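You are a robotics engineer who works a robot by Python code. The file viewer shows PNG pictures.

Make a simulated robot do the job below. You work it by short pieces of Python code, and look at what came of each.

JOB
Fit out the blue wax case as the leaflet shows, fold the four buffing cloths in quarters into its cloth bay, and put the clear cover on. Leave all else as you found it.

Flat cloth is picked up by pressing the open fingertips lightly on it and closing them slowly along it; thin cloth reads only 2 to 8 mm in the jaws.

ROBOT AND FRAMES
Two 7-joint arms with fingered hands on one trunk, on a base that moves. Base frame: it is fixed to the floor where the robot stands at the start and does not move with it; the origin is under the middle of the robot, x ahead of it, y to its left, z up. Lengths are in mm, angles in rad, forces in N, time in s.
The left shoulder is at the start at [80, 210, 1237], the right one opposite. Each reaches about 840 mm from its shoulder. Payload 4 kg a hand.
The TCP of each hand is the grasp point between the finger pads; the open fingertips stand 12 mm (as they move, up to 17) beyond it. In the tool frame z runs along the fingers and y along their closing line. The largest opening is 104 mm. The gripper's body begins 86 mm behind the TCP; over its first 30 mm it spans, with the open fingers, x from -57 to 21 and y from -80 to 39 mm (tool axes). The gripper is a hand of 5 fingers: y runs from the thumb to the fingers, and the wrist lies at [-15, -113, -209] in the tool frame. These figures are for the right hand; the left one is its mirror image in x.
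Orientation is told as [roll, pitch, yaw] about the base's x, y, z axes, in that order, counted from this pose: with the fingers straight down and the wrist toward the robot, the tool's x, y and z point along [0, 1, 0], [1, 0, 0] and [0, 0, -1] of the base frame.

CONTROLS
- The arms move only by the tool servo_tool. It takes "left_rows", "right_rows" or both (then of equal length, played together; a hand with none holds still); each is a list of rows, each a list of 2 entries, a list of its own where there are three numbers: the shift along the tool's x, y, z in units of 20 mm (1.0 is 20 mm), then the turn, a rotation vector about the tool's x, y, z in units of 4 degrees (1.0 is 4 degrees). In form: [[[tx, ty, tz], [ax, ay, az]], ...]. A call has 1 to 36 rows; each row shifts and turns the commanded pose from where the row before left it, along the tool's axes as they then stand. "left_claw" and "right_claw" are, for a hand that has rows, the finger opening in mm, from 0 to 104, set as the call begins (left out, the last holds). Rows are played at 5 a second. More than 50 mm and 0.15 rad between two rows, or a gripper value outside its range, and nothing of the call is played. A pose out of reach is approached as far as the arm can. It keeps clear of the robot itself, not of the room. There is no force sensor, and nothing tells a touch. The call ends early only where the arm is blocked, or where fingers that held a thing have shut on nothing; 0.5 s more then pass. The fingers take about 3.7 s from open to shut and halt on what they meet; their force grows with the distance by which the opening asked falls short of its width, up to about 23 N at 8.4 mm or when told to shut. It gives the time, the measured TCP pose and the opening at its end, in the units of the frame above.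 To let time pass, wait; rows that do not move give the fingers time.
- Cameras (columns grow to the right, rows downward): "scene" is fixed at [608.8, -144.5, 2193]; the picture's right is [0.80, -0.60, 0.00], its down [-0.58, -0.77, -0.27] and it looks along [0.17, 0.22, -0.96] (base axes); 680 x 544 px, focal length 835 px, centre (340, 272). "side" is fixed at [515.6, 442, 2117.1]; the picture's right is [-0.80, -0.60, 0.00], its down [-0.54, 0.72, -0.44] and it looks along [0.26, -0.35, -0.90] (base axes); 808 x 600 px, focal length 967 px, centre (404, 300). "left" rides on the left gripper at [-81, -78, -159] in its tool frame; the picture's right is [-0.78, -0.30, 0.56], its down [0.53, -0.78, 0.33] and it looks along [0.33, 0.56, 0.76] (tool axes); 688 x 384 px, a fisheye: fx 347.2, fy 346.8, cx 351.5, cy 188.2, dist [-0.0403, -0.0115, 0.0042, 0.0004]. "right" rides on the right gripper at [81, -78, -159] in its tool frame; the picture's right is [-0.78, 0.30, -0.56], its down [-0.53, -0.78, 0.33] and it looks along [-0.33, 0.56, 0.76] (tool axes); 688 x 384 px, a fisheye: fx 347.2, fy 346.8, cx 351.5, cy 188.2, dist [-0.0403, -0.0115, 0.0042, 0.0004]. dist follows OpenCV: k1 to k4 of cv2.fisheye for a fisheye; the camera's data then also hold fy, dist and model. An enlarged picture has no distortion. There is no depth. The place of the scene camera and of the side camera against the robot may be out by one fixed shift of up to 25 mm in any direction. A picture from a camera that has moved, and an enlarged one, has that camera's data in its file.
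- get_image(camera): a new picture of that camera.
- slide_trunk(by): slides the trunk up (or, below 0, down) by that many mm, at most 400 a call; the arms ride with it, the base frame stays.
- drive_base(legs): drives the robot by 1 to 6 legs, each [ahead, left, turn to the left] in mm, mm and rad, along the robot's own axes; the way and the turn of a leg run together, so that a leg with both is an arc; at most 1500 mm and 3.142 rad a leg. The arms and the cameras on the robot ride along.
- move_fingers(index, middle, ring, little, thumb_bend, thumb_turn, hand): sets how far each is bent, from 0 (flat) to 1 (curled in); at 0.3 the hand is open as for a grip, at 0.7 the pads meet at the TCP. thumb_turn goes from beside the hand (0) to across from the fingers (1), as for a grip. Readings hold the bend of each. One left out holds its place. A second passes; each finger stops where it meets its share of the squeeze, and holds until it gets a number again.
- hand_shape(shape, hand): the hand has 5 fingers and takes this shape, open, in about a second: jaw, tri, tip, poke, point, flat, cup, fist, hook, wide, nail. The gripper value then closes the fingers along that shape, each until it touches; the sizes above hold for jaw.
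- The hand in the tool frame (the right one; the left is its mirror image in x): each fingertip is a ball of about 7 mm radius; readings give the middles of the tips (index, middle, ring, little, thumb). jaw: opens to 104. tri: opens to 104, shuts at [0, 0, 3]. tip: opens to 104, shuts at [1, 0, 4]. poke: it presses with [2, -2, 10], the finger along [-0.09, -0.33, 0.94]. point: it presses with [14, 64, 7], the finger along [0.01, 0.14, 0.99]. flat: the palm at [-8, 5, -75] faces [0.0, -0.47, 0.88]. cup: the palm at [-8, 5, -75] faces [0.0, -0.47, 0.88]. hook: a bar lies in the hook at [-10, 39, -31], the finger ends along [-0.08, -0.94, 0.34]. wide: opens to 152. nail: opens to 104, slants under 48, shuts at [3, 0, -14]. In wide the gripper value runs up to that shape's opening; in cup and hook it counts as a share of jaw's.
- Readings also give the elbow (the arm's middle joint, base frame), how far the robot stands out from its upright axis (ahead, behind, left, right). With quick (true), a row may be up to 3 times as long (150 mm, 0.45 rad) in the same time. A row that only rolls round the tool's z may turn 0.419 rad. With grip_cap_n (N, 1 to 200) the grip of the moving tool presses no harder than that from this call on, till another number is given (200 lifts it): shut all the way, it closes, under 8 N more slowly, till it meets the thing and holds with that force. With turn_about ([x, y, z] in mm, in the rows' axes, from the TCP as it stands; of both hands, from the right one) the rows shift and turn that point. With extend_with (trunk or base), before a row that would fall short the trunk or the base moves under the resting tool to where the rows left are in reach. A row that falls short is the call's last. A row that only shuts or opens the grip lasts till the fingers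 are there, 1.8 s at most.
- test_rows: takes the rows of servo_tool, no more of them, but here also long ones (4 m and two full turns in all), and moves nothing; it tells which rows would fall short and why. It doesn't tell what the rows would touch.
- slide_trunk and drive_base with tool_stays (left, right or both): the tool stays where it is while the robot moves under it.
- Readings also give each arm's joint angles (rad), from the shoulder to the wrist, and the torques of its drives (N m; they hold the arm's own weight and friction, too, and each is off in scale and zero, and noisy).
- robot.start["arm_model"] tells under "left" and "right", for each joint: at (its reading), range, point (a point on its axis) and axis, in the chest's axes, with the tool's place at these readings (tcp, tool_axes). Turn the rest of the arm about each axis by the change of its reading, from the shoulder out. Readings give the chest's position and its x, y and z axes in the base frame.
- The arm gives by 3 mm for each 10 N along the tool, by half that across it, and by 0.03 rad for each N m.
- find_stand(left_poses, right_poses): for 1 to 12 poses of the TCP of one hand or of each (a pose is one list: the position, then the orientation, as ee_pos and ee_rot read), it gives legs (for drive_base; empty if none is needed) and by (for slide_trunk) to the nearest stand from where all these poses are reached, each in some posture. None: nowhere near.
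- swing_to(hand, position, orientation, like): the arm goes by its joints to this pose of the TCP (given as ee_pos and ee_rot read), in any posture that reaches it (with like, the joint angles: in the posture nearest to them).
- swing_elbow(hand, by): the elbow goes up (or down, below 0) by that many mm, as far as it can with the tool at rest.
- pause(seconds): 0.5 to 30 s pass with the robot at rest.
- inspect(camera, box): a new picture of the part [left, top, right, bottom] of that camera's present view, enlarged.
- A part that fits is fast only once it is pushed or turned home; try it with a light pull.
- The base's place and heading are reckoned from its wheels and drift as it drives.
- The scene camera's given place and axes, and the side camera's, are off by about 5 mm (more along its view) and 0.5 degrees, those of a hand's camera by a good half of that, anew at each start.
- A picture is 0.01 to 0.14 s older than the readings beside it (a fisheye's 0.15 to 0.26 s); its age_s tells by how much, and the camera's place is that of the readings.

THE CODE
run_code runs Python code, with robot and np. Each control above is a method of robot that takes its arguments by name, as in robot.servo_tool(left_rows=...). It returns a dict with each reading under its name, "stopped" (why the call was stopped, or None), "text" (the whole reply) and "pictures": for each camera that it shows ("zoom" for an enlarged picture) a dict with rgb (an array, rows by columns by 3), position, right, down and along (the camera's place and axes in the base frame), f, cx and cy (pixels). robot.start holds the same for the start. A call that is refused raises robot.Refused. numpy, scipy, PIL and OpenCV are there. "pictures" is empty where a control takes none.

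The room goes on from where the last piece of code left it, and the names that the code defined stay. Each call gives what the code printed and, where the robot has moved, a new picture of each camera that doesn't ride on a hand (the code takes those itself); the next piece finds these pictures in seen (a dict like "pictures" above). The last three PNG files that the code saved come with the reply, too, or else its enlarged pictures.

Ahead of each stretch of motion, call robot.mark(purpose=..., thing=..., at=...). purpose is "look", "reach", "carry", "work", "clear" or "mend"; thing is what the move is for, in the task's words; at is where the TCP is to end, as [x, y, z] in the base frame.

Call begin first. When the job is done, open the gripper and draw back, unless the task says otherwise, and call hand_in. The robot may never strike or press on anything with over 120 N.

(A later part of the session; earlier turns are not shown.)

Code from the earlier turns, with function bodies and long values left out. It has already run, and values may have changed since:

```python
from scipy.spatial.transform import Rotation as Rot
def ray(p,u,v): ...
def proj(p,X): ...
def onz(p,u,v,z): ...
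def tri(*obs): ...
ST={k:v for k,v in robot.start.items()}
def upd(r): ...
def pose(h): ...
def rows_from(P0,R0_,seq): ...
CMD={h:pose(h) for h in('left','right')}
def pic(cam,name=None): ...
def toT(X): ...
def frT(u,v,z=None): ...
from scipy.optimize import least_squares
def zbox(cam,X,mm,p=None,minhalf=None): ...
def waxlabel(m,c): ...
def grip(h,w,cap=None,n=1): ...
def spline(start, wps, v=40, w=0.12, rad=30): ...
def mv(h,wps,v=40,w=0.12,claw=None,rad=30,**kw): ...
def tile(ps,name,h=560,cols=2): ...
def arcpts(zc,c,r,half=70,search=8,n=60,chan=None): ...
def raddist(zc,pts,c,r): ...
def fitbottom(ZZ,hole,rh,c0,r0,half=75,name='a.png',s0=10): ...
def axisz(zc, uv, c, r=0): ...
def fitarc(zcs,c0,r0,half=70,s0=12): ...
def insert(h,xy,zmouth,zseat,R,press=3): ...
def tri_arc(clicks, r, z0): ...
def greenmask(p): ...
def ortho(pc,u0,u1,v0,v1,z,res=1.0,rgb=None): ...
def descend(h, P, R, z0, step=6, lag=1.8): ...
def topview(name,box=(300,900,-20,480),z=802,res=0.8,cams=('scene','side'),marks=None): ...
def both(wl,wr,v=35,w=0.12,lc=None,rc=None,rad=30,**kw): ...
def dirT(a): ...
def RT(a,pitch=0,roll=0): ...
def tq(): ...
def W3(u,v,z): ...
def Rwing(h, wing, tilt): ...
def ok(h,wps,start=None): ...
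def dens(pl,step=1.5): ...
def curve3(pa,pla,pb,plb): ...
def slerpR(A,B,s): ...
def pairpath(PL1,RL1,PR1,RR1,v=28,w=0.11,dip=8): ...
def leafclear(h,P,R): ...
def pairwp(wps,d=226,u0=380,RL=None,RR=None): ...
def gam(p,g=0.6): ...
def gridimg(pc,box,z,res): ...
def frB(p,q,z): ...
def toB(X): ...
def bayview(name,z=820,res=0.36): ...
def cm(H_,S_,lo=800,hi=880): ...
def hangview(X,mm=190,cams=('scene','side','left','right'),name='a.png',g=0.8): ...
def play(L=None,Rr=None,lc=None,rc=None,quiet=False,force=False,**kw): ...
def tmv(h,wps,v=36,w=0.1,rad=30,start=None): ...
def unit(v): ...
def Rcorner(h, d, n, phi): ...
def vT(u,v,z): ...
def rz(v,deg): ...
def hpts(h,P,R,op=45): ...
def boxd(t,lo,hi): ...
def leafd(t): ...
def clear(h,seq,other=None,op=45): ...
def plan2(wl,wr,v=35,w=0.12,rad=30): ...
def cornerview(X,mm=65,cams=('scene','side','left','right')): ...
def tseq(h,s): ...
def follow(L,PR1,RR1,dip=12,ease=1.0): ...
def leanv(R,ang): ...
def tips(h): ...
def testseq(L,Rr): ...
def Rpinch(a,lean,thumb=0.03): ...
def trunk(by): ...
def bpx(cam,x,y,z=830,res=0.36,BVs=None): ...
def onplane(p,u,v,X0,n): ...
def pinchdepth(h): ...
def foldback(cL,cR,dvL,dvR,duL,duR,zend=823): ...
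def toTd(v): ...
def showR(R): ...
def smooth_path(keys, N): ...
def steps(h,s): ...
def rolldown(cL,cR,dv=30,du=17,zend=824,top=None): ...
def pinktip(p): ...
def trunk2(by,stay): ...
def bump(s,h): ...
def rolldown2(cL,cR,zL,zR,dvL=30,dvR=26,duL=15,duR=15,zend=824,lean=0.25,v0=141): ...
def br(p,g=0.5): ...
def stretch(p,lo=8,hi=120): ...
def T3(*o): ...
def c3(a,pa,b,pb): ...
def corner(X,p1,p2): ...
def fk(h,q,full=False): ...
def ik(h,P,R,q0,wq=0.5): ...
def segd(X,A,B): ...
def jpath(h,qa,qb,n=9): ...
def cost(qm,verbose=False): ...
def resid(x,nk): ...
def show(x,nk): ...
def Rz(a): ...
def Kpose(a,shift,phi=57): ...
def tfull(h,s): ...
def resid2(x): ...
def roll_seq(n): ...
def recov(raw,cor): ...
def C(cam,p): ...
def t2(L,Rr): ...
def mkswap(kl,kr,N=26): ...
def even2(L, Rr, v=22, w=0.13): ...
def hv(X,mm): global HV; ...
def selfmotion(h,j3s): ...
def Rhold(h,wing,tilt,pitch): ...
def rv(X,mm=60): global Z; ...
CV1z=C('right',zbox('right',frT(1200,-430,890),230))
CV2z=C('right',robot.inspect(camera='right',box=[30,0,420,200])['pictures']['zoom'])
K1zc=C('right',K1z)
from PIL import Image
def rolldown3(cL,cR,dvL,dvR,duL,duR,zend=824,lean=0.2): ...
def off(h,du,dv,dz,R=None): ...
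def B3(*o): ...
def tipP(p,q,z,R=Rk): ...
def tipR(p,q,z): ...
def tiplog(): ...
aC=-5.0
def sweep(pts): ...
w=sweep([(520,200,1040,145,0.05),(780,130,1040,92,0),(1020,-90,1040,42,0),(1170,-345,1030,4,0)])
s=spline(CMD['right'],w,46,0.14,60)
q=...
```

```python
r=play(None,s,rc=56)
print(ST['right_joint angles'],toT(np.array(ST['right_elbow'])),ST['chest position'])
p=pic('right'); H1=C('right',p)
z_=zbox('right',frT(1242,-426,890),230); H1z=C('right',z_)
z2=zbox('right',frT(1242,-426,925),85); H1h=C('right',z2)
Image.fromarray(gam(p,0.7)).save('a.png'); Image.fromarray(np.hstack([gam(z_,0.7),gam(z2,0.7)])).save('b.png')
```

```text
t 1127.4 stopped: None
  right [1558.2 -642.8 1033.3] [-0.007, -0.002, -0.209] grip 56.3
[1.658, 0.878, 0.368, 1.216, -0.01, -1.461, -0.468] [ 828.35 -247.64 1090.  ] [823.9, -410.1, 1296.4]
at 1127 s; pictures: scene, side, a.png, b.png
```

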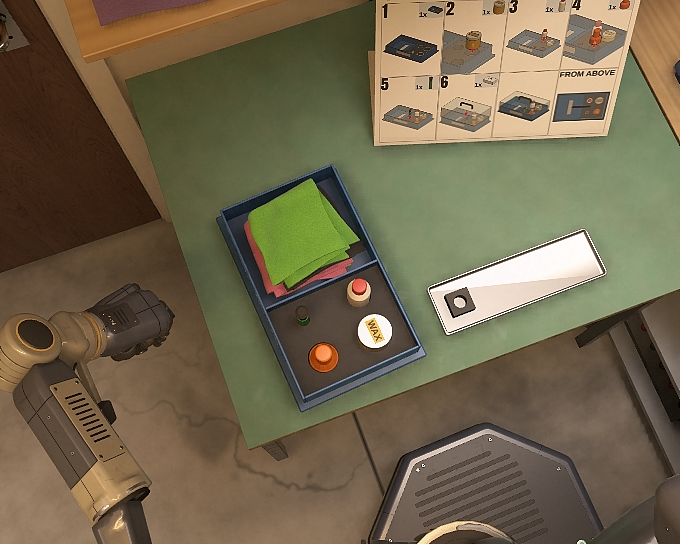

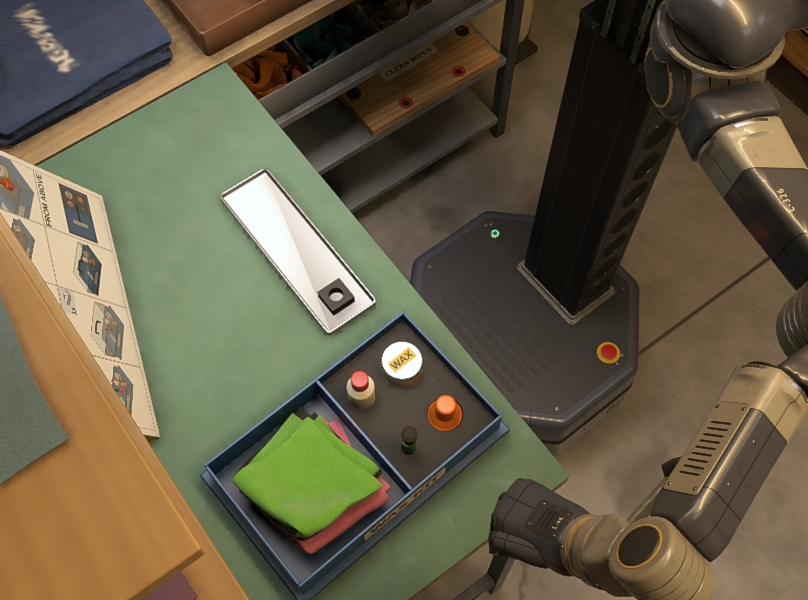

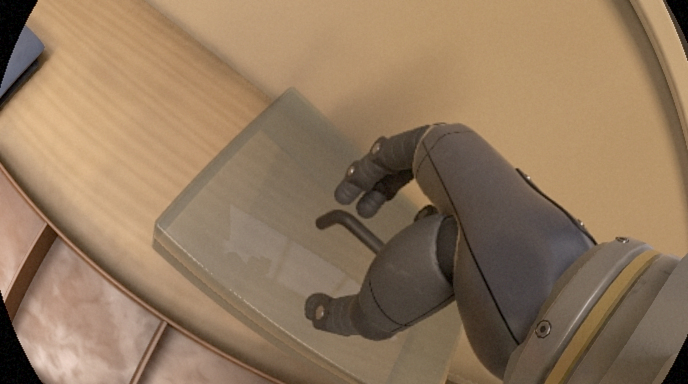

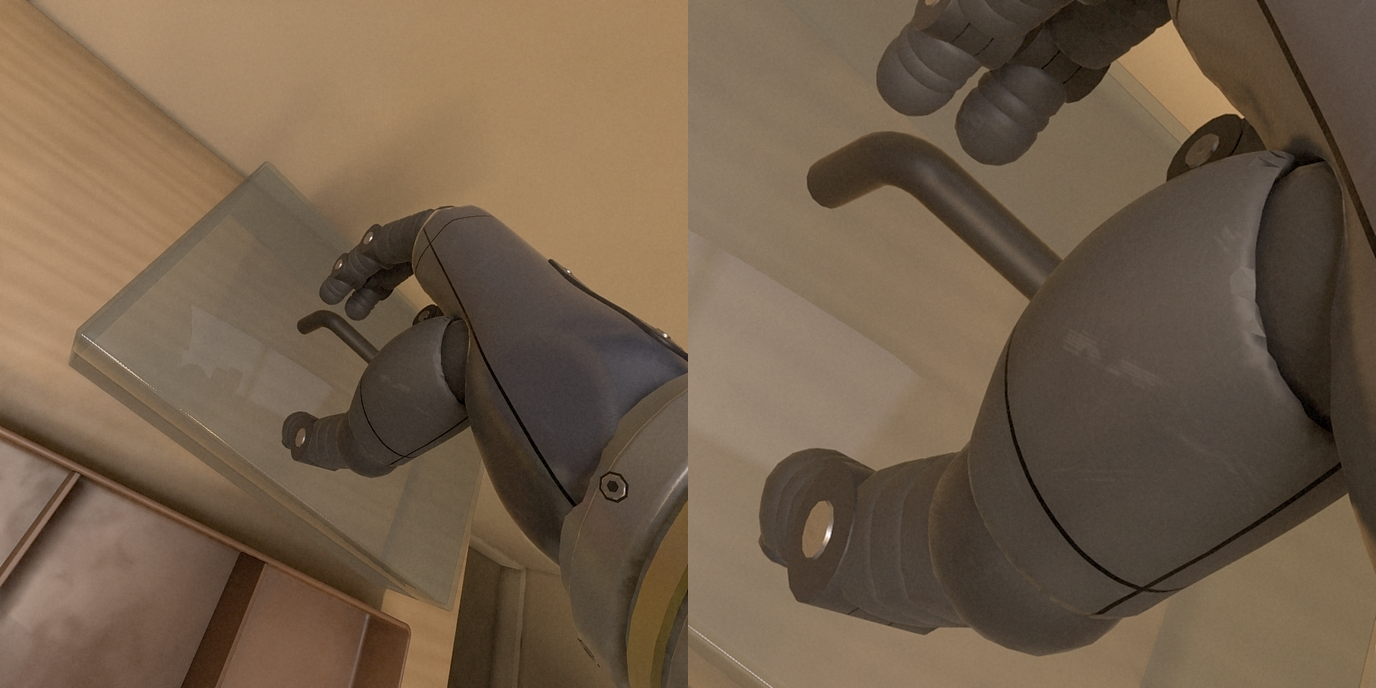

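```python
print('nearL');A1=T3((H1z,79,333),(CV1z,103,189),(CV2z,72,248))
print('farL');A2=T3((H1z,267,162),(CV1z,250,48),(CV2z,331,167))
print('farR');A3=T3((CV1z,553,288),(CV2z,666,442))
print('nearR');A4=T3((H1z,447,608),(CV2z,655,566))
print('botNL');A5=T3((H1z,69,360),(CV1z,109,295),(CV2z,200,436))
print('footL');F1=T3((H1h,138,186),(CV1z,342,213),(CV2z,444,344))
print('footR');F2=T3((CV1z,460,293),(CV2z,576,435))
for z in (938,941,944): print(z,[toT(onz(H1h,x,y,z)).round(1)[:2] for x,y in ((240,172),(300,227),(358,280))])
print([x.round(1) for x,e in curve3(H1h,[(250,181),(300,227),(358,280)],CV2z,[(452,294),(520,340),(585,390)])])
ims=[];CZ={}
for nm,(p_,q_) in dict(FL=(-103,95),FR=(103,95),NR=(103,-250),NL=(-103,-250)).items():
    row=[]
    for cam in('scene','side'):
        z_=zbox(cam,frB(p_,q_,840),30); CZ[nm,cam]=C(cam,z_); row.append(gam(z_,0.6))
    ims.append(row)
print(ims[0][0].shape,ims[0][1].shape)
Image.fromarray(np.vstack([np.hstack([ims[0][0],ims[1][0]]),np.hstack([ims[3][0],ims[2][0]])])).save('a.png')
Image.fromarray(np.vstack([np.hstack([ims[0][1],ims[1][1]]),np.hstack([ims[3][1],ims[2][1]])])).save('b.png')
```

```text
nearL
[1153.  -237.1  906.9] [0.2 0.4 0.2]
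farL
[1369.1 -258.5  906.1] [0.1 0.4 0.3]
farR
[1332.1 -613.7  906.7] [0.2 0.2]
nearR
[1116.2 -584.6  908.2] [0.7 0.7]
botNL
[1156.6 -234.8  796.5] [0.3 0.7 0.5]
footL
[1249.3 -366.   905.4] [0.1 0.4 0.3]
footR
[1237.  -486.5  907. ] [0.7 0.7]
938 [array([1251.9, -377.5]), array([1249.5, -399.6]), array([1247.2, -421.5])]
941 [array([1250. , -376.2]), array([1247.6, -398. ]), array([1245.4, -419.7])]
944 [array([1248. , -374.9]), array([1245.7, -396.4]), array([1243.5, -417.9])]
[array([1249.1, -379.4,  941.9]), array([1245.6, -396.4,  944.2]), array([1241.7, -416.2,  947. ])]
(544, 680, 3) (600, 808, 3)
at 1127 s; pictures: a.png, b.png
```

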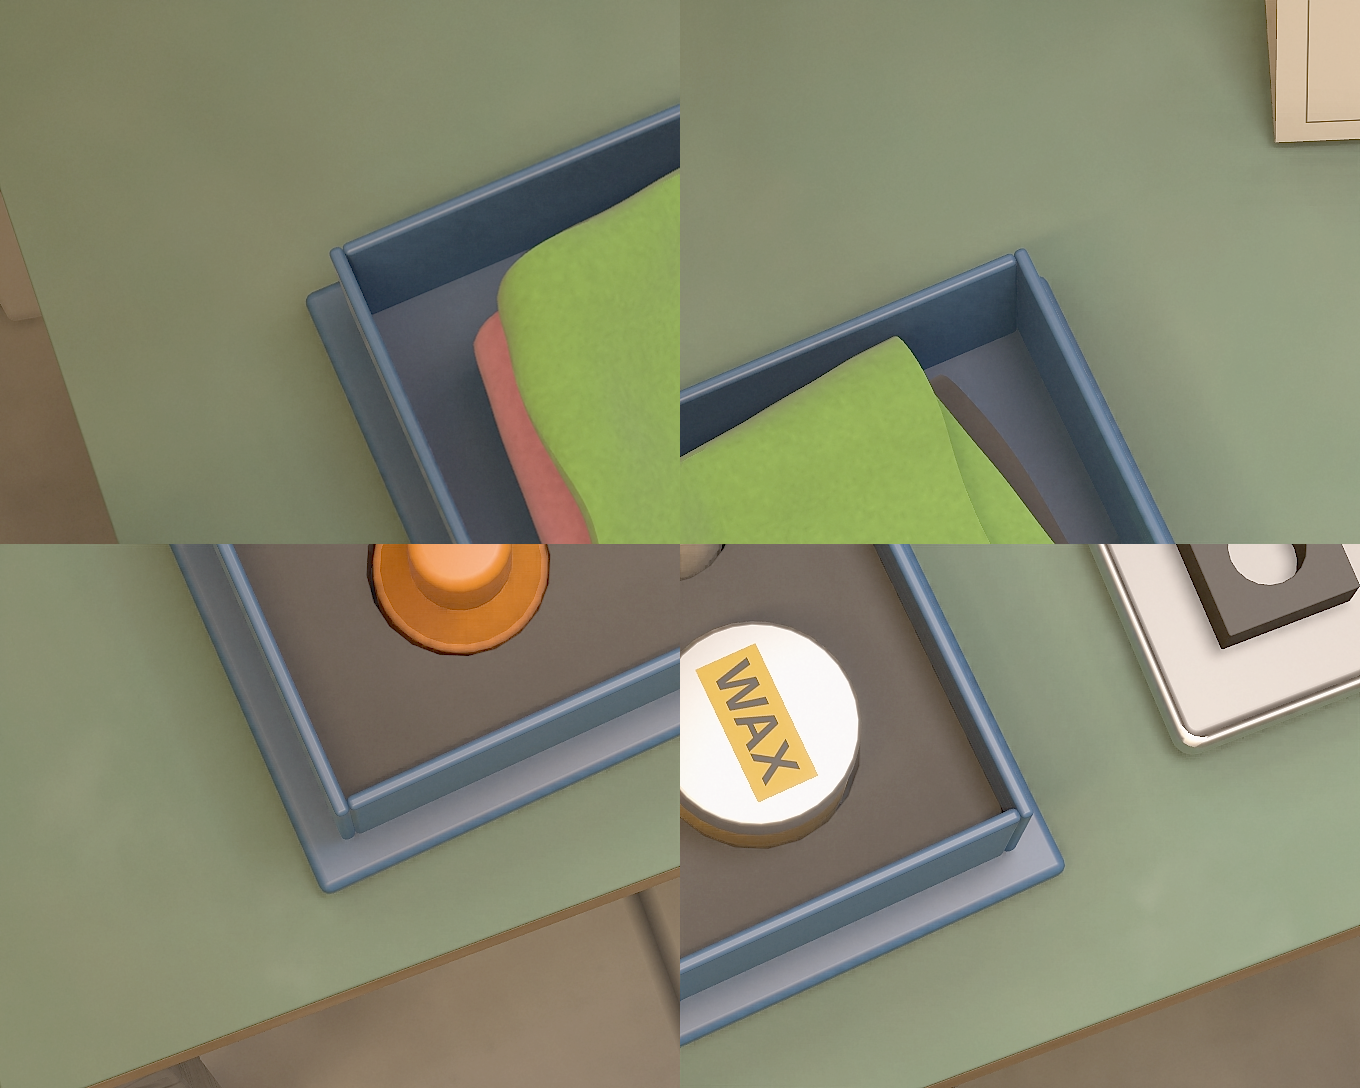

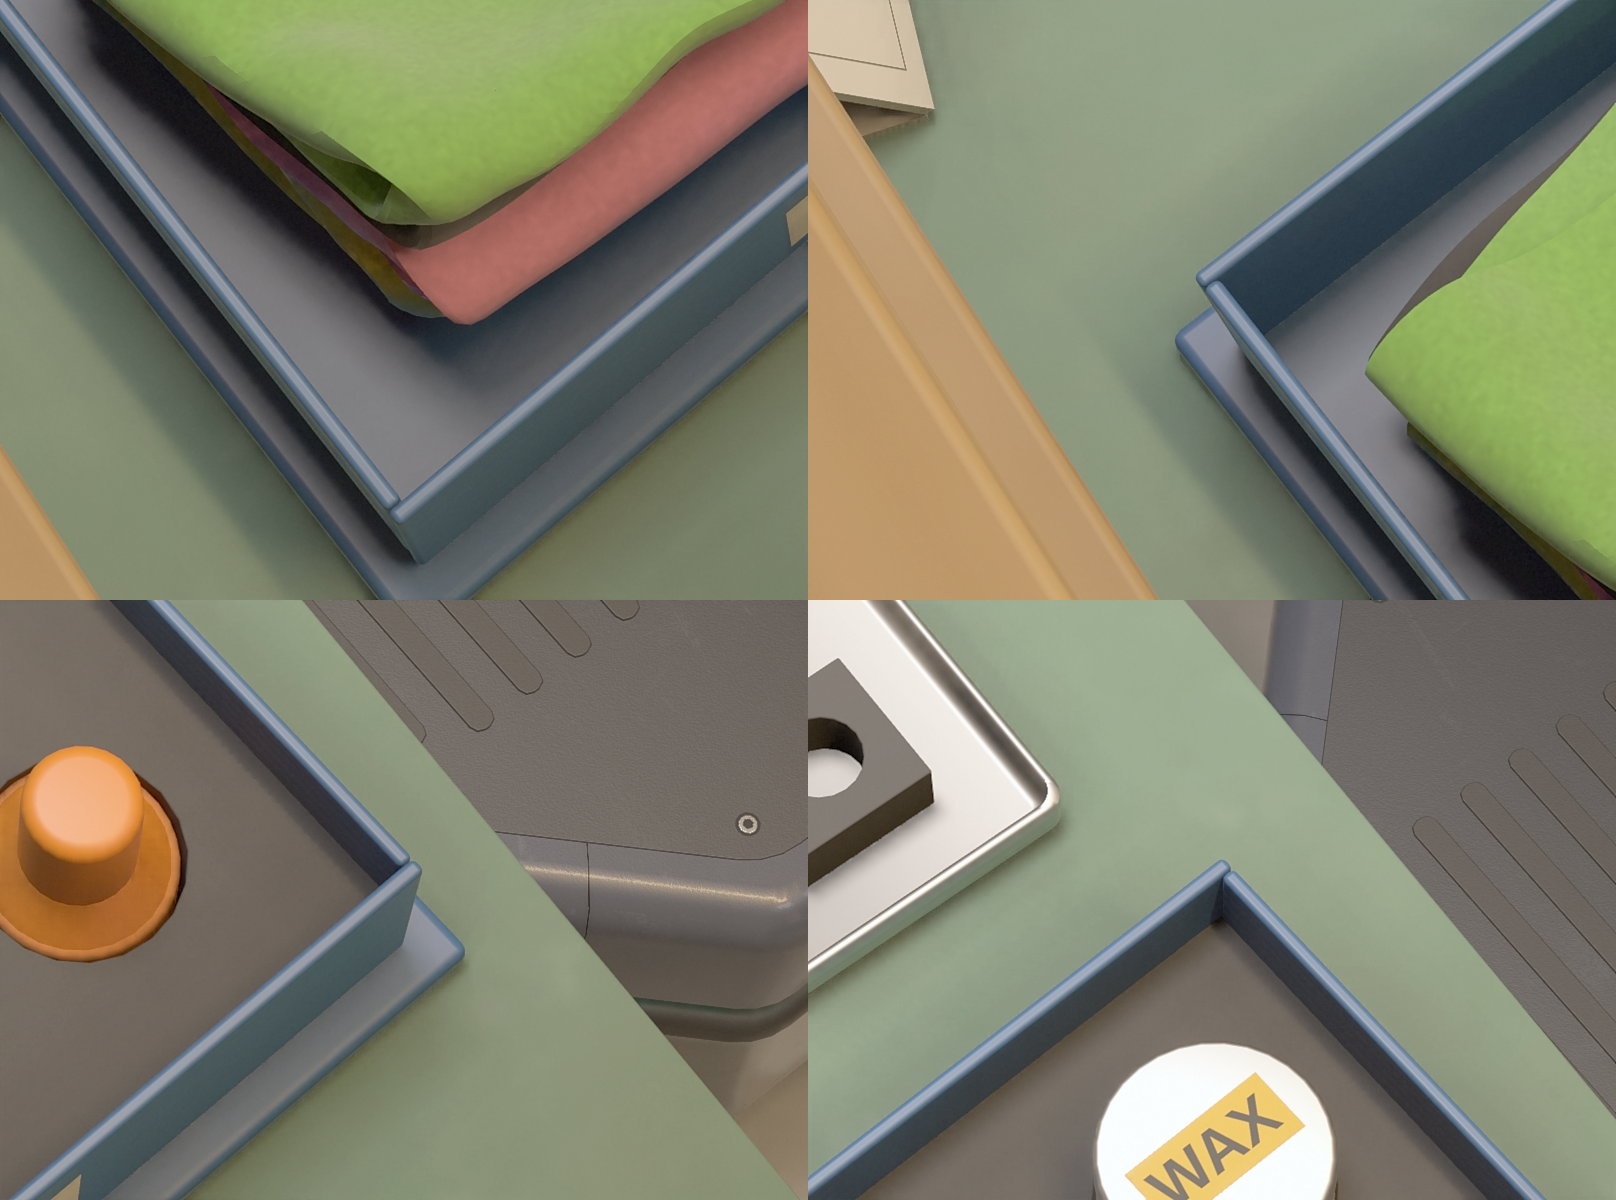

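```python
obs=dict(FL=((337,254),(399,515)),FR=((341,256),(396,278)),NL=((342,264),(414,268)),NR=((347,267),(413,266)))
K={}
for nm,(a_,b_) in obs.items():
    X,e=tri((CZ[nm,'scene'],*a_),(CZ[nm,'side'],*b_)); K[nm]=toT(X); print(nm,K[nm].round(1),toB(X).round(1),e.round(1))
cc=sum(K.values())/4
dl=(K['FL']-K['NL']+K['FR']-K['NR'])/2; dw=(K['FR']-K['FL']+K['NR']-K['NL'])/2
print(cc,np.linalg.norm(dl),np.linalg.norm(dw),np.degrees(np.arctan2(dl[1],dl[0])),np.degrees(np.arctan2(dw[1],dw[0])))
# flange corners
for nm,a_,b_ in (('NL',(326,346),(463,353)),):
    X,e=tri((CZ[nm,'scene'],*a_),(CZ[nm,'side'],*b_)); print('flange',toB(X).round(1),e)
X,e=tri((CZ['NL','scene'],345,293),(CZ['NL','side'],402,345)); print('wall foot',toB(X).round(1),e)
T=[toT(x) for x in (A1,A2,A3,A4,F1,F2)]
print(np.linalg.norm(T[0]-T[1]),np.linalg.norm(T[1]-T[2]),np.linalg.norm(T[2]-T[3]),np.linalg.norm(T[3]-T[0]),(T[0]+T[2])/2,(T[4]+T[5])/2)
for i,j in((2,1),(3,0),(5,4),(0,1)): d=T[j]-T[i]; print(np.degrees(np.arctan2(d[1],d[0])))
```

```text
FL [ 86.2 377.9 859.5] [-101.9   94.   859.5] [0. 0.]
FR [289.6 393.2 859.4] [102.   93.6 859.4] [0.2 0.2]
NL [112.   34.4 861.4] [-102.5 -250.5  861.4] [0.2 0.2]
NR [315.6  49.7 860. ] [ 101.7 -250.8  860. ] [0.2 0.2]
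[200.84 213.79 860.08] 344.46312800126174 204.10061899524501 94.32095756317779 4.296169695532472
flange [-114.4 -261.8  806.3] [0.16 0.16]
wall foot [-104.1 -251.2  809.5] [0.36 0.36]
217.17133184352667 357.12242193619824 217.78612222566096 349.4643821878515 [1242.52 -425.38  906.82] [1243.17 -426.26  906.18]
84.05067317659405
83.9663600579119
84.19403214198142
-5.666868654067562
at 1127 s; pictures: none, as the robot has not moved
```

```python
CC=np.array([200.8,213.8]); CA=4.3
HC=np.array([1243.,-426.]); aC=-5.85
Rg=RT(aC)
w=[(frT(1228,-412,1002),slerpR(CMD['right'][1],Rg,0.8)),(frT(*HC,972),Rg)]
s=spline(CMD['right'],w,28,0.1,20); print(len(s),tseq('right',s+[(frT(*HC,936),Rg)]))
r=play(None,s)
P,R=pose('right'); print(toT(P),Rot.from_matrix(Rg.T@R).as_rotvec(),ST['right_joint angles'],ST['right_fingertips'])
z2=zbox('right',frT(1243,-426,935),75); H2h=C('right',z2)
z_=zbox('right',frT(1242,-426,890),230); H2z=C('right',z_)
Image.fromarray(np.hstack([gam(z_,0.7),gam(z2,0.7)])).save('b.png')
```

```text
6 ok
t 1129.1 stopped: None
  right [1605.6 -741.4  974.9] [-0.002, 0.002, -0.384] grip 56.3
[1245.83 -421.09  974.9 ] [ 0.   -0.   -0.01] [1.817, 1.11, 0.442, 0.572, -0.148, -1.035, -0.415] [[9.3, 35.0, 4.3], [-8.5, 34.6, 4.4], [-25.4, -7.5, -55.5], [-35.6, -8.0, -61.9], [-0.1, -35.1, 3.6]]
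at 1129 s; pictures: scene, side, b.png
```

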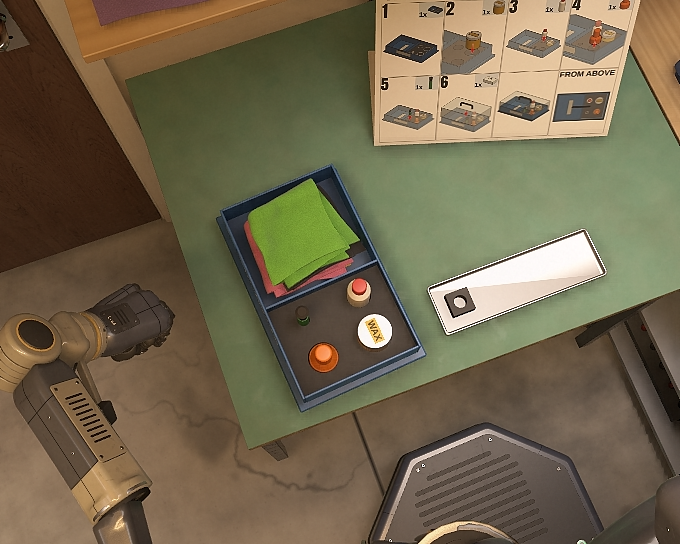

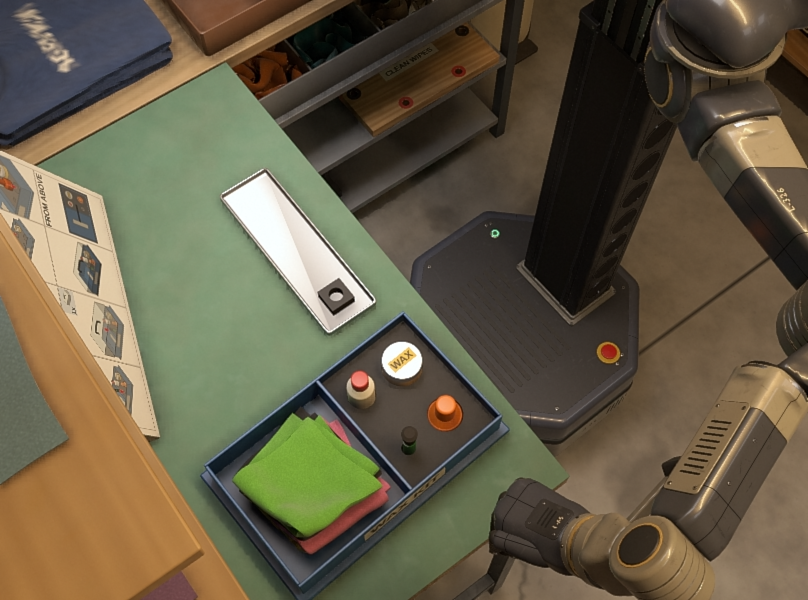

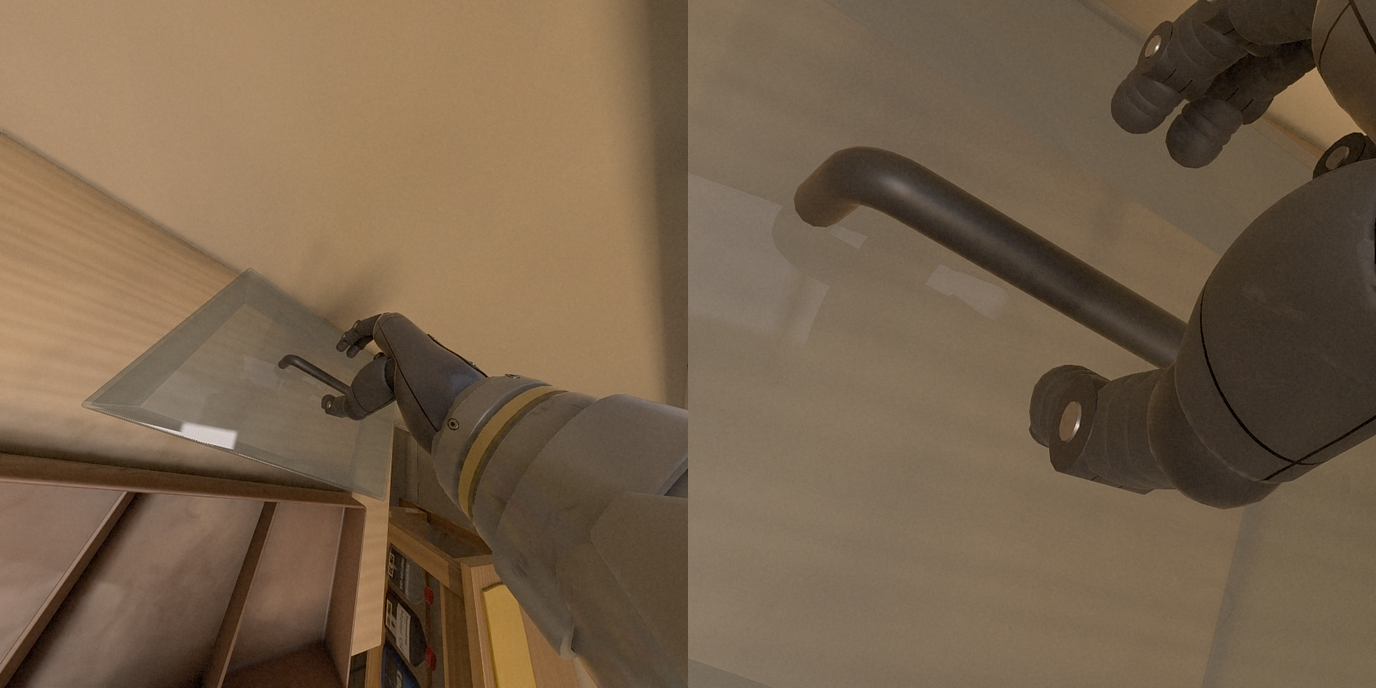

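```python
def plane(p,a,b):
    o,d1=ray(p,*a); _,d2=ray(p,*b); n=unit(np.cross(d1,d2)); return o,n
pls=[plane(H2h,(240,199),(488,343)),plane(H1h,(245,177),(356,280)),plane(CV2z,(470,307),(570,378)),plane(CV1z,(385,193),(465,251))]
def res(x):
    A=frT(x[0],-385,x[2]); B=frT(x[1],-465,x[2]); return np.array([[n@(A-o),n@(B-o)] for o,n in pls]).ravel()
so=least_squares(res,[1247,1239,941]); print(so.x,so.fun.round(1),np.degrees(np.arctan2(80,so.x[0]-so.x[1])))
F1b=T3((H1h,138,186),(CV1z,342,213),(CV2z,444,344),(H2h,131,203))
print('top NL',toT(onz(H2z,82,404,906.5)),'FL',toT(onz(H2z,251,268,906.5)),'NR',toT(onz(H2z,380,500,906.5)))
```

```text
[1246.47 1239.35  945.07] [ 1.2  0.3 -0.3 -2.  -2.   1.9  0.1  1. ] 84.91329407296433
[1249.8 -366.   905. ] [0.2 0.5 0.4 0.3]
top NL [1155.72 -238.06  906.5 ] FL [1369.33 -261.14  906.5 ] NR [1118.75 -578.2   906.5 ]
at 1129 s; pictures: none, as the robot has not moved
```

```python
P,R=pose('right'); eP=P-CMD['right'][0]; eR=CMD['right'][1].T@R
def cor(Pt,Rt): return (Pt-eP, Rt@eR.T)
s=[cor(frT(*HC,z),Rg) for z in (966,956,947,942,940.5)]
r=play(None,s,rc=40)
P,R=pose('right'); print(toT(P),Rot.from_matrix(Rg.T@R).as_rotvec().round(4),ST['right_joint angles'],ST['right_fingertips'])
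z2=zbox('right',frT(1243,-426,935),75); H3h=C('right',z2)
Image.fromarray(gam(z2,0.7)).save('a.png')
for z in (941,943,945): print(z,[np.round(proj(H3h,frT(1243+k*0.102,-426+k,z))) for k in (40,0)])
```

```text
t 1131.3 stopped: None
  right [1601.2 -744.6  940.6] [-0.003, 0.0, -0.391] grip 39.8
[1242.53 -425.42  940.6 ] [-0. -0. -0.] [1.834, 1.077, 0.447, 0.515, -0.14, -0.946, -0.429] [[8.3, 26.5, 3.7], [-9.1, 27.6, 3.9], [-25.4, -7.5, -55.5], [-35.6, -8.0, -61.9], [-0.3, -27.7, 2.8]]
941 [array([236., 220.]), array([369., 300.])]
943 [array([240., 217.]), array([373., 298.])]
945 [array([243., 215.]), array([377., 297.])]
at 1131 s; pictures: scene, side, a.png
```

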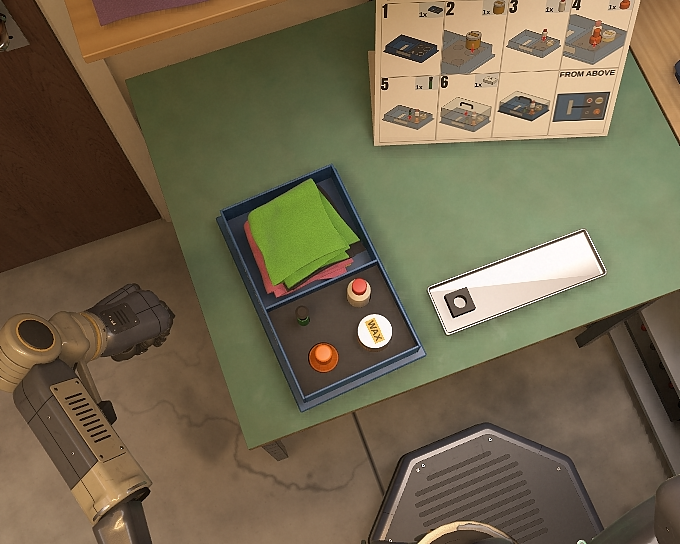

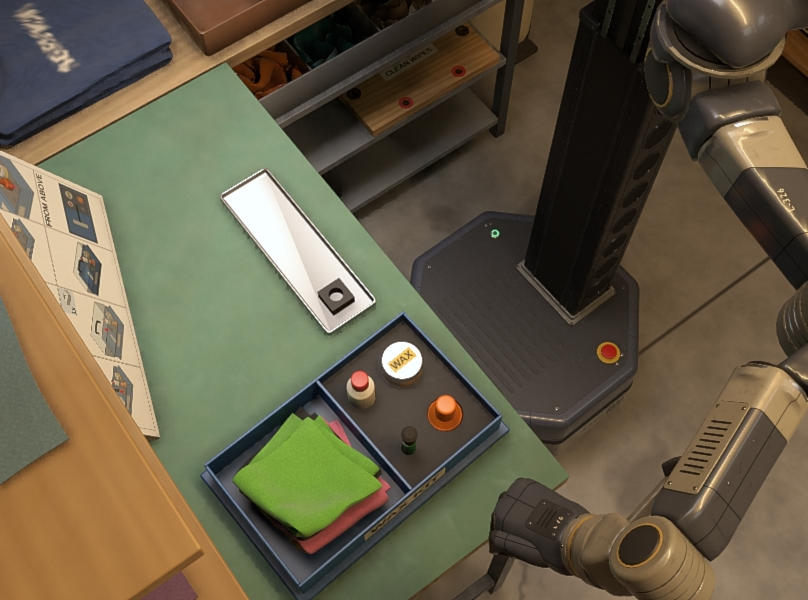

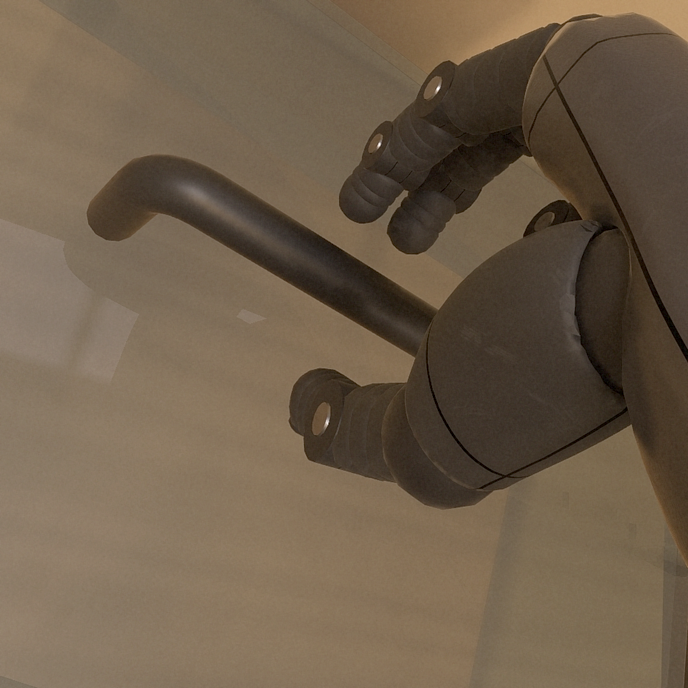

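```python
r=grip('right',0,200,2)
P,R=pose('right'); print(toT(P),Rot.from_matrix(Rg.T@R).as_rotvec().round(4),ST['right_joint torques'])
z2=zbox('right',frT(1243,-426,935),75); H4h=C('right',z2)
z_=zbox('right',frT(1242,-426,890),130); H4z=C('right',z_)
Image.fromarray(np.hstack([gam(z_,0.7),gam(z2,0.7)])).save('b.png')
```

```text
t 1134.3 None grip 5.8 [[8.4, 8.4, 5.0], [-9.9, 9.7, 2.9], [-25.6, -5.8, -65.3], [-37.5, -4.9, -70.0], [-0.3, -11.2, 1.3]]
[1242.55 -425.51  940.9 ] [ 0. -0.  0.] [-0.96, 26.58, -1.23, 9.92, 0.43, 0.85, 0.11]
at 1134 s; pictures: scene, side, b.png
```

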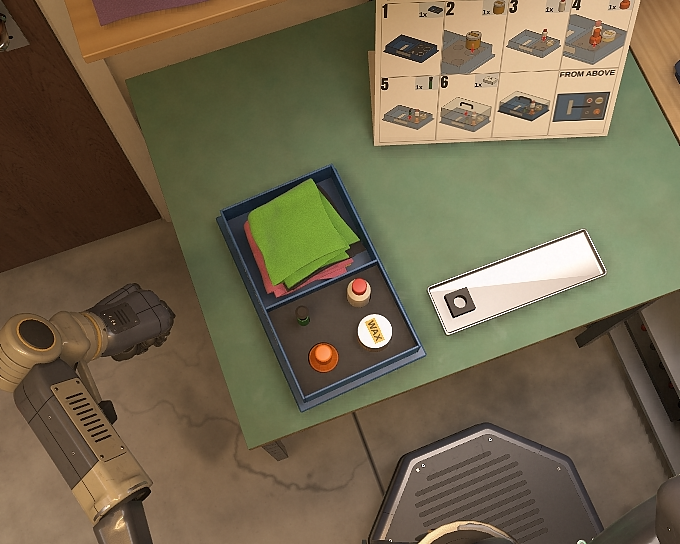

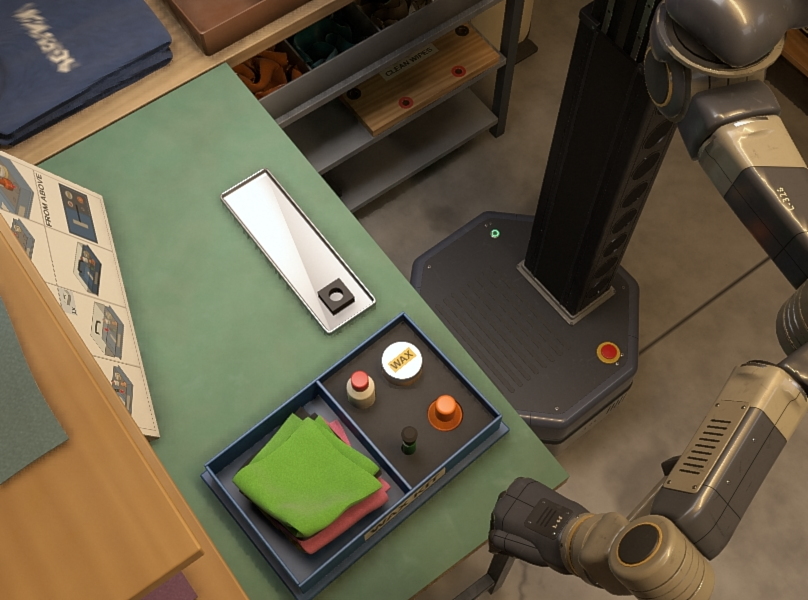

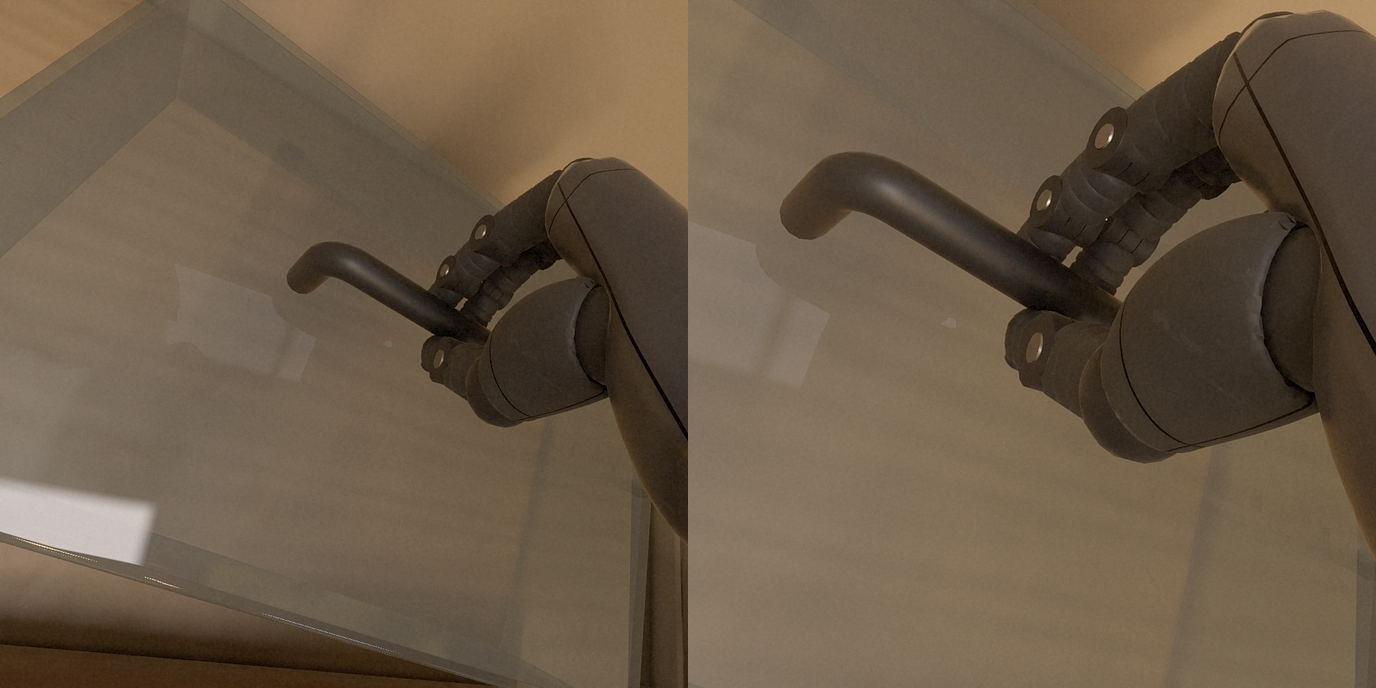

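```python
robot.mark(purpose='carry',thing='clear cover',at=list(frT(*CC,952)))
P0,R0=CMD['right']
s=[(P0+np.array([0,0,dz])+W3(-dz*0.1,0,0),R0) for dz in (3,8,15,23,32)]
r=play(None,s)
P,R=pose('right'); print(toT(P),Rot.from_matrix(Rg.T@R).as_rotvec().round(4),ST['right_joint torques'],ST['right_fingertips'])
def hz(Xt,mm):
    P,R=pose('right'); z_=zbox('right',P+R@np.array(Xt,float),mm); return C('right',z_),z_
H5h,z2=hz((0,0,6),75); H5z,z_=hz((0,0,51),130); H5w,z3=hz((0,0,51),230)
Image.fromarray(np.hstack([gam(z_,0.7),gam(z2,0.7)])).save('b.png'); Image.fromarray(gam(z3,0.7)).save('a.png')
```

```text
t 1136.4 stopped: None
  right [1598.  -744.4  972.2] [-0.003, 0.002, -0.391] grip 5.9
[1239.4  -426.14  972.2 ] [ 0. -0. -0.] [-0.51, 26.68, -1.32, 10.26, 0.51, 0.9, 0.07] [[7.9, 7.6, 3.3], [-9.9, 9.7, 2.9], [-25.0, -4.7, -65.7], [-36.8, -4.8, -71.1], [-1.3, -11.1, 1.4]]
at 1136 s; pictures: scene, side, b.png, a.png
```

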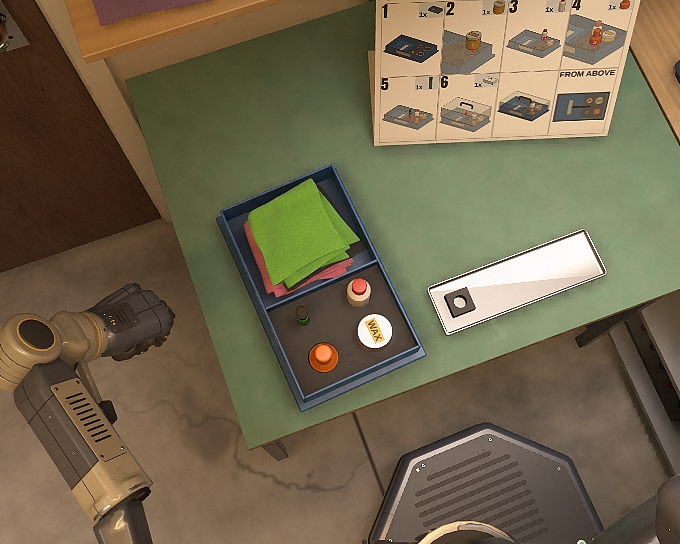

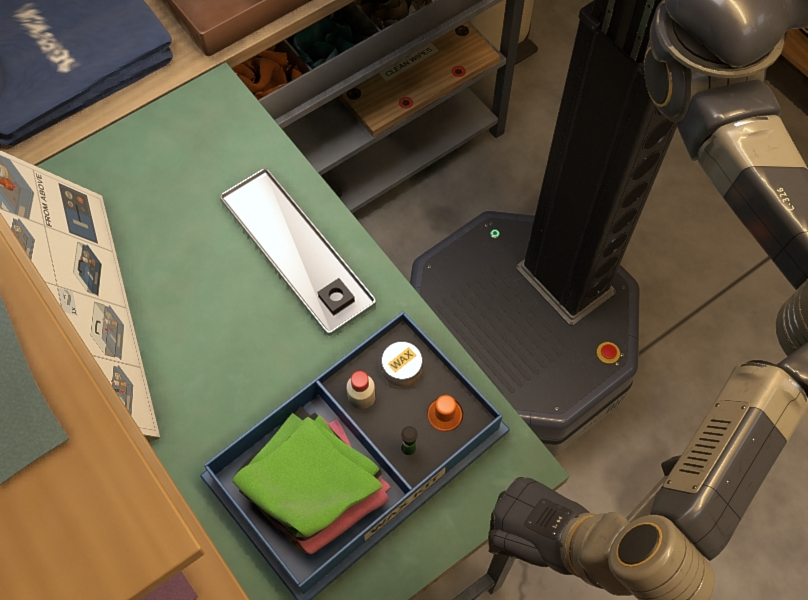

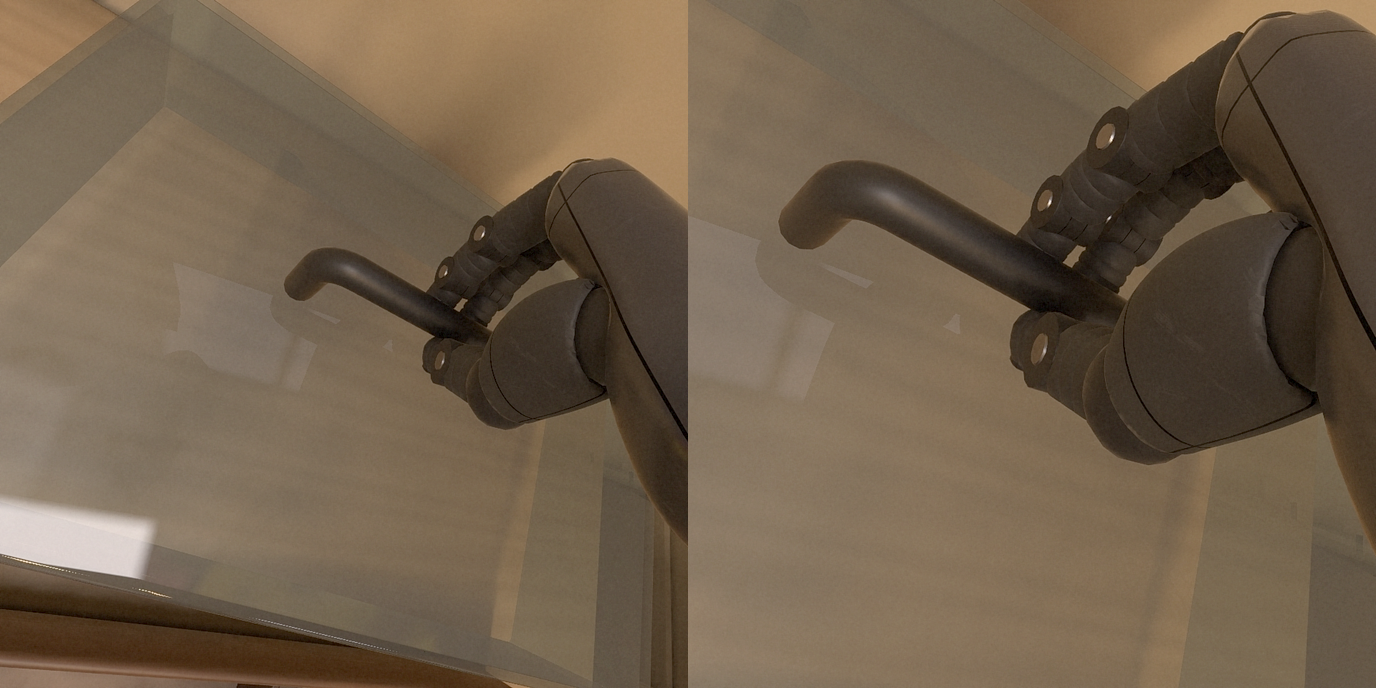

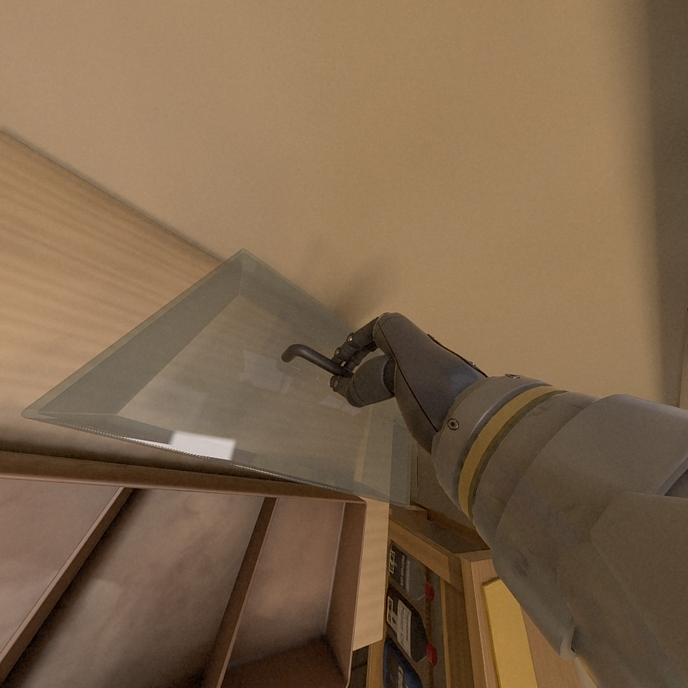

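```python
def covpts(P,R):
    xs=np.linspace(-179,179,9); ys=np.linspace(-109,109,5)
    return np.array([P+R@np.array([x,y,z]) for x in xs for y in ys for z in (35,90,146) if abs(x)==179 or abs(y)==109 or z==35])
w=sweep([(1230,-424,1015,aC,0),(1200,-405,1062,-3,0),(1120,-285,1075,14,0),(1005,-90,1075,46,0),(780,100,1075,92,0),(520,155,1075,138,0),(320,200,1072,170,0),(CC[0]+4,CC[1],1066,180+CA,0)])
s=spline(CMD['right'],w,34,0.10,70); print(len(s))
q=np.array(ST['right_joint angles'])
for i,(P,R) in enumerate(s):
    q,e=ik('right',P,R,q); J=fk('right',q,True)[2]; X=covpts(P,R); t=np.array([toT(x) for x in X])
    arm=[J[3]+(J[5]-J[3])*f for f in (0,.3,.6)]+[J[1]+(J[3]-J[1])*.5]
    da=min(np.linalg.norm(X-a_,axis=1).min() for a_ in arm)-65
    if i%3==0 or i==len(s)-1: print(i,toT(P).round(0),q.round(2),round(e,1),'elb',toT(J[3]).round(0),'arm',int(da),'leaf',int(leafd(t).min()),'umax',int(t[:,0].max()),'zmin',int(t[:,2].min()))
print(tseq('right',s)); 
for zz in (1010,950): q,e=ik('right',frT(*CC,zz),RT(180+CA),q); print(zz,q.round(2),round(e,1))
```

```text
41
0 [1234. -428.  987.] [ 1.81  1.08  0.44  0.69 -0.14 -1.11 -0.42] 0.0 elb [ 862. -287. 1137.] arm 183 leaf 645 umax 1361 zmin 841
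3 [1187. -382. 1058.] [ 1.7   1.    0.43  1.11 -0.1  -1.46 -0.47] 0.0 elb [ 853. -258. 1118.] arm 141 leaf 589 umax 1297 zmin 911
6 [1130. -300. 1072.] [ 1.55  0.86  0.42  1.45  0.   -1.68 -0.53] 0.0 elb [ 824. -225. 1085.] arm 98 leaf 502 umax 1273 zmin 926
9 [1077. -213. 1075.] [ 1.41  0.74  0.38  1.67  0.1  -1.83 -0.56] 0.0 elb [ 794. -200. 1062.] arm 68 leaf 425 umax 1253 zmin 929
12 [1026. -127. 1075.] [ 1.25  0.66  0.33  1.81  0.19 -1.91 -0.55] 0.0 elb [ 766. -179. 1047.] arm 52 leaf 323 umax 1224 zmin 929
15 [ 959.  -51. 1075.] [ 1.09  0.59  0.26  1.93  0.28 -1.97 -0.53] 0.0 elb [ 739. -166. 1035.] arm 41 leaf 212 umax 1168 zmin 929
18 [ 881.   15. 1075.] [ 0.92  0.53  0.17  2.01  0.36 -2.01 -0.49] 0.0 elb [ 714. -156. 1028.] arm 36 leaf 170 umax 1085 zmin 929
21 [ 802.   78. 1075.] [ 0.74  0.53  0.07  2.01  0.42 -1.99 -0.45] 0.0 elb [ 697. -141. 1027.] arm 40 leaf 154 umax 985 zmin 929
24 [ 712.  114. 1075.] [ 0.58  0.53 -0.04  2.    0.49 -1.98 -0.43] 0.0 elb [ 681. -129. 1027.] arm 42 leaf 97 umax 911 zmin 929
27 [ 616.  135. 1075.] [ 0.4   0.55 -0.14  1.97  0.55 -1.95 -0.42] 0.0 elb [ 664. -114. 1030.] arm 48 leaf 57 umax 825 zmin 929
30 [ 518.  156. 1075.] [ 0.22  0.63 -0.23  1.83  0.62 -1.88 -0.44] 0.0 elb [ 646.  -85. 1043.] arm 64 leaf 65 umax 718 zmin 928
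33 [ 420.  178. 1073.] [ 0.03  0.77 -0.3   1.58  0.69 -1.77 -0.51] 0.0 elb [ 617.  -49. 1067.] arm 86 leaf 86 umax 596 zmin 927
36 [ 320.  198. 1071.] [-0.16  0.96 -0.34  1.21  0.79 -1.64 -0.68] 0.0 elb [ 572.  -11. 1109.] arm 112 leaf 95 umax 458 zmin 925
39 [ 221.  212. 1067.] [-0.38  1.2  -0.35  0.69  0.86 -1.47 -0.92] 0.0 elb [ 508.   10. 1172.] arm 144 leaf 108 umax 336 zmin 920
40 [ 205.  214. 1066.] [-0.42  1.26 -0.35  0.57  0.88 -1.44 -0.97] 0.0 elb [ 495.   11. 1187.] arm 152 leaf 121 umax 326 zmin 920
ok
1010 [-0.44  1.2  -0.35  0.5   0.88 -1.33 -1.05] 0.0
950 [-0.46  1.15 -0.34  0.37  0.89 -1.21 -1.16] 0.0
at 1136 s; pictures: scene, side
```

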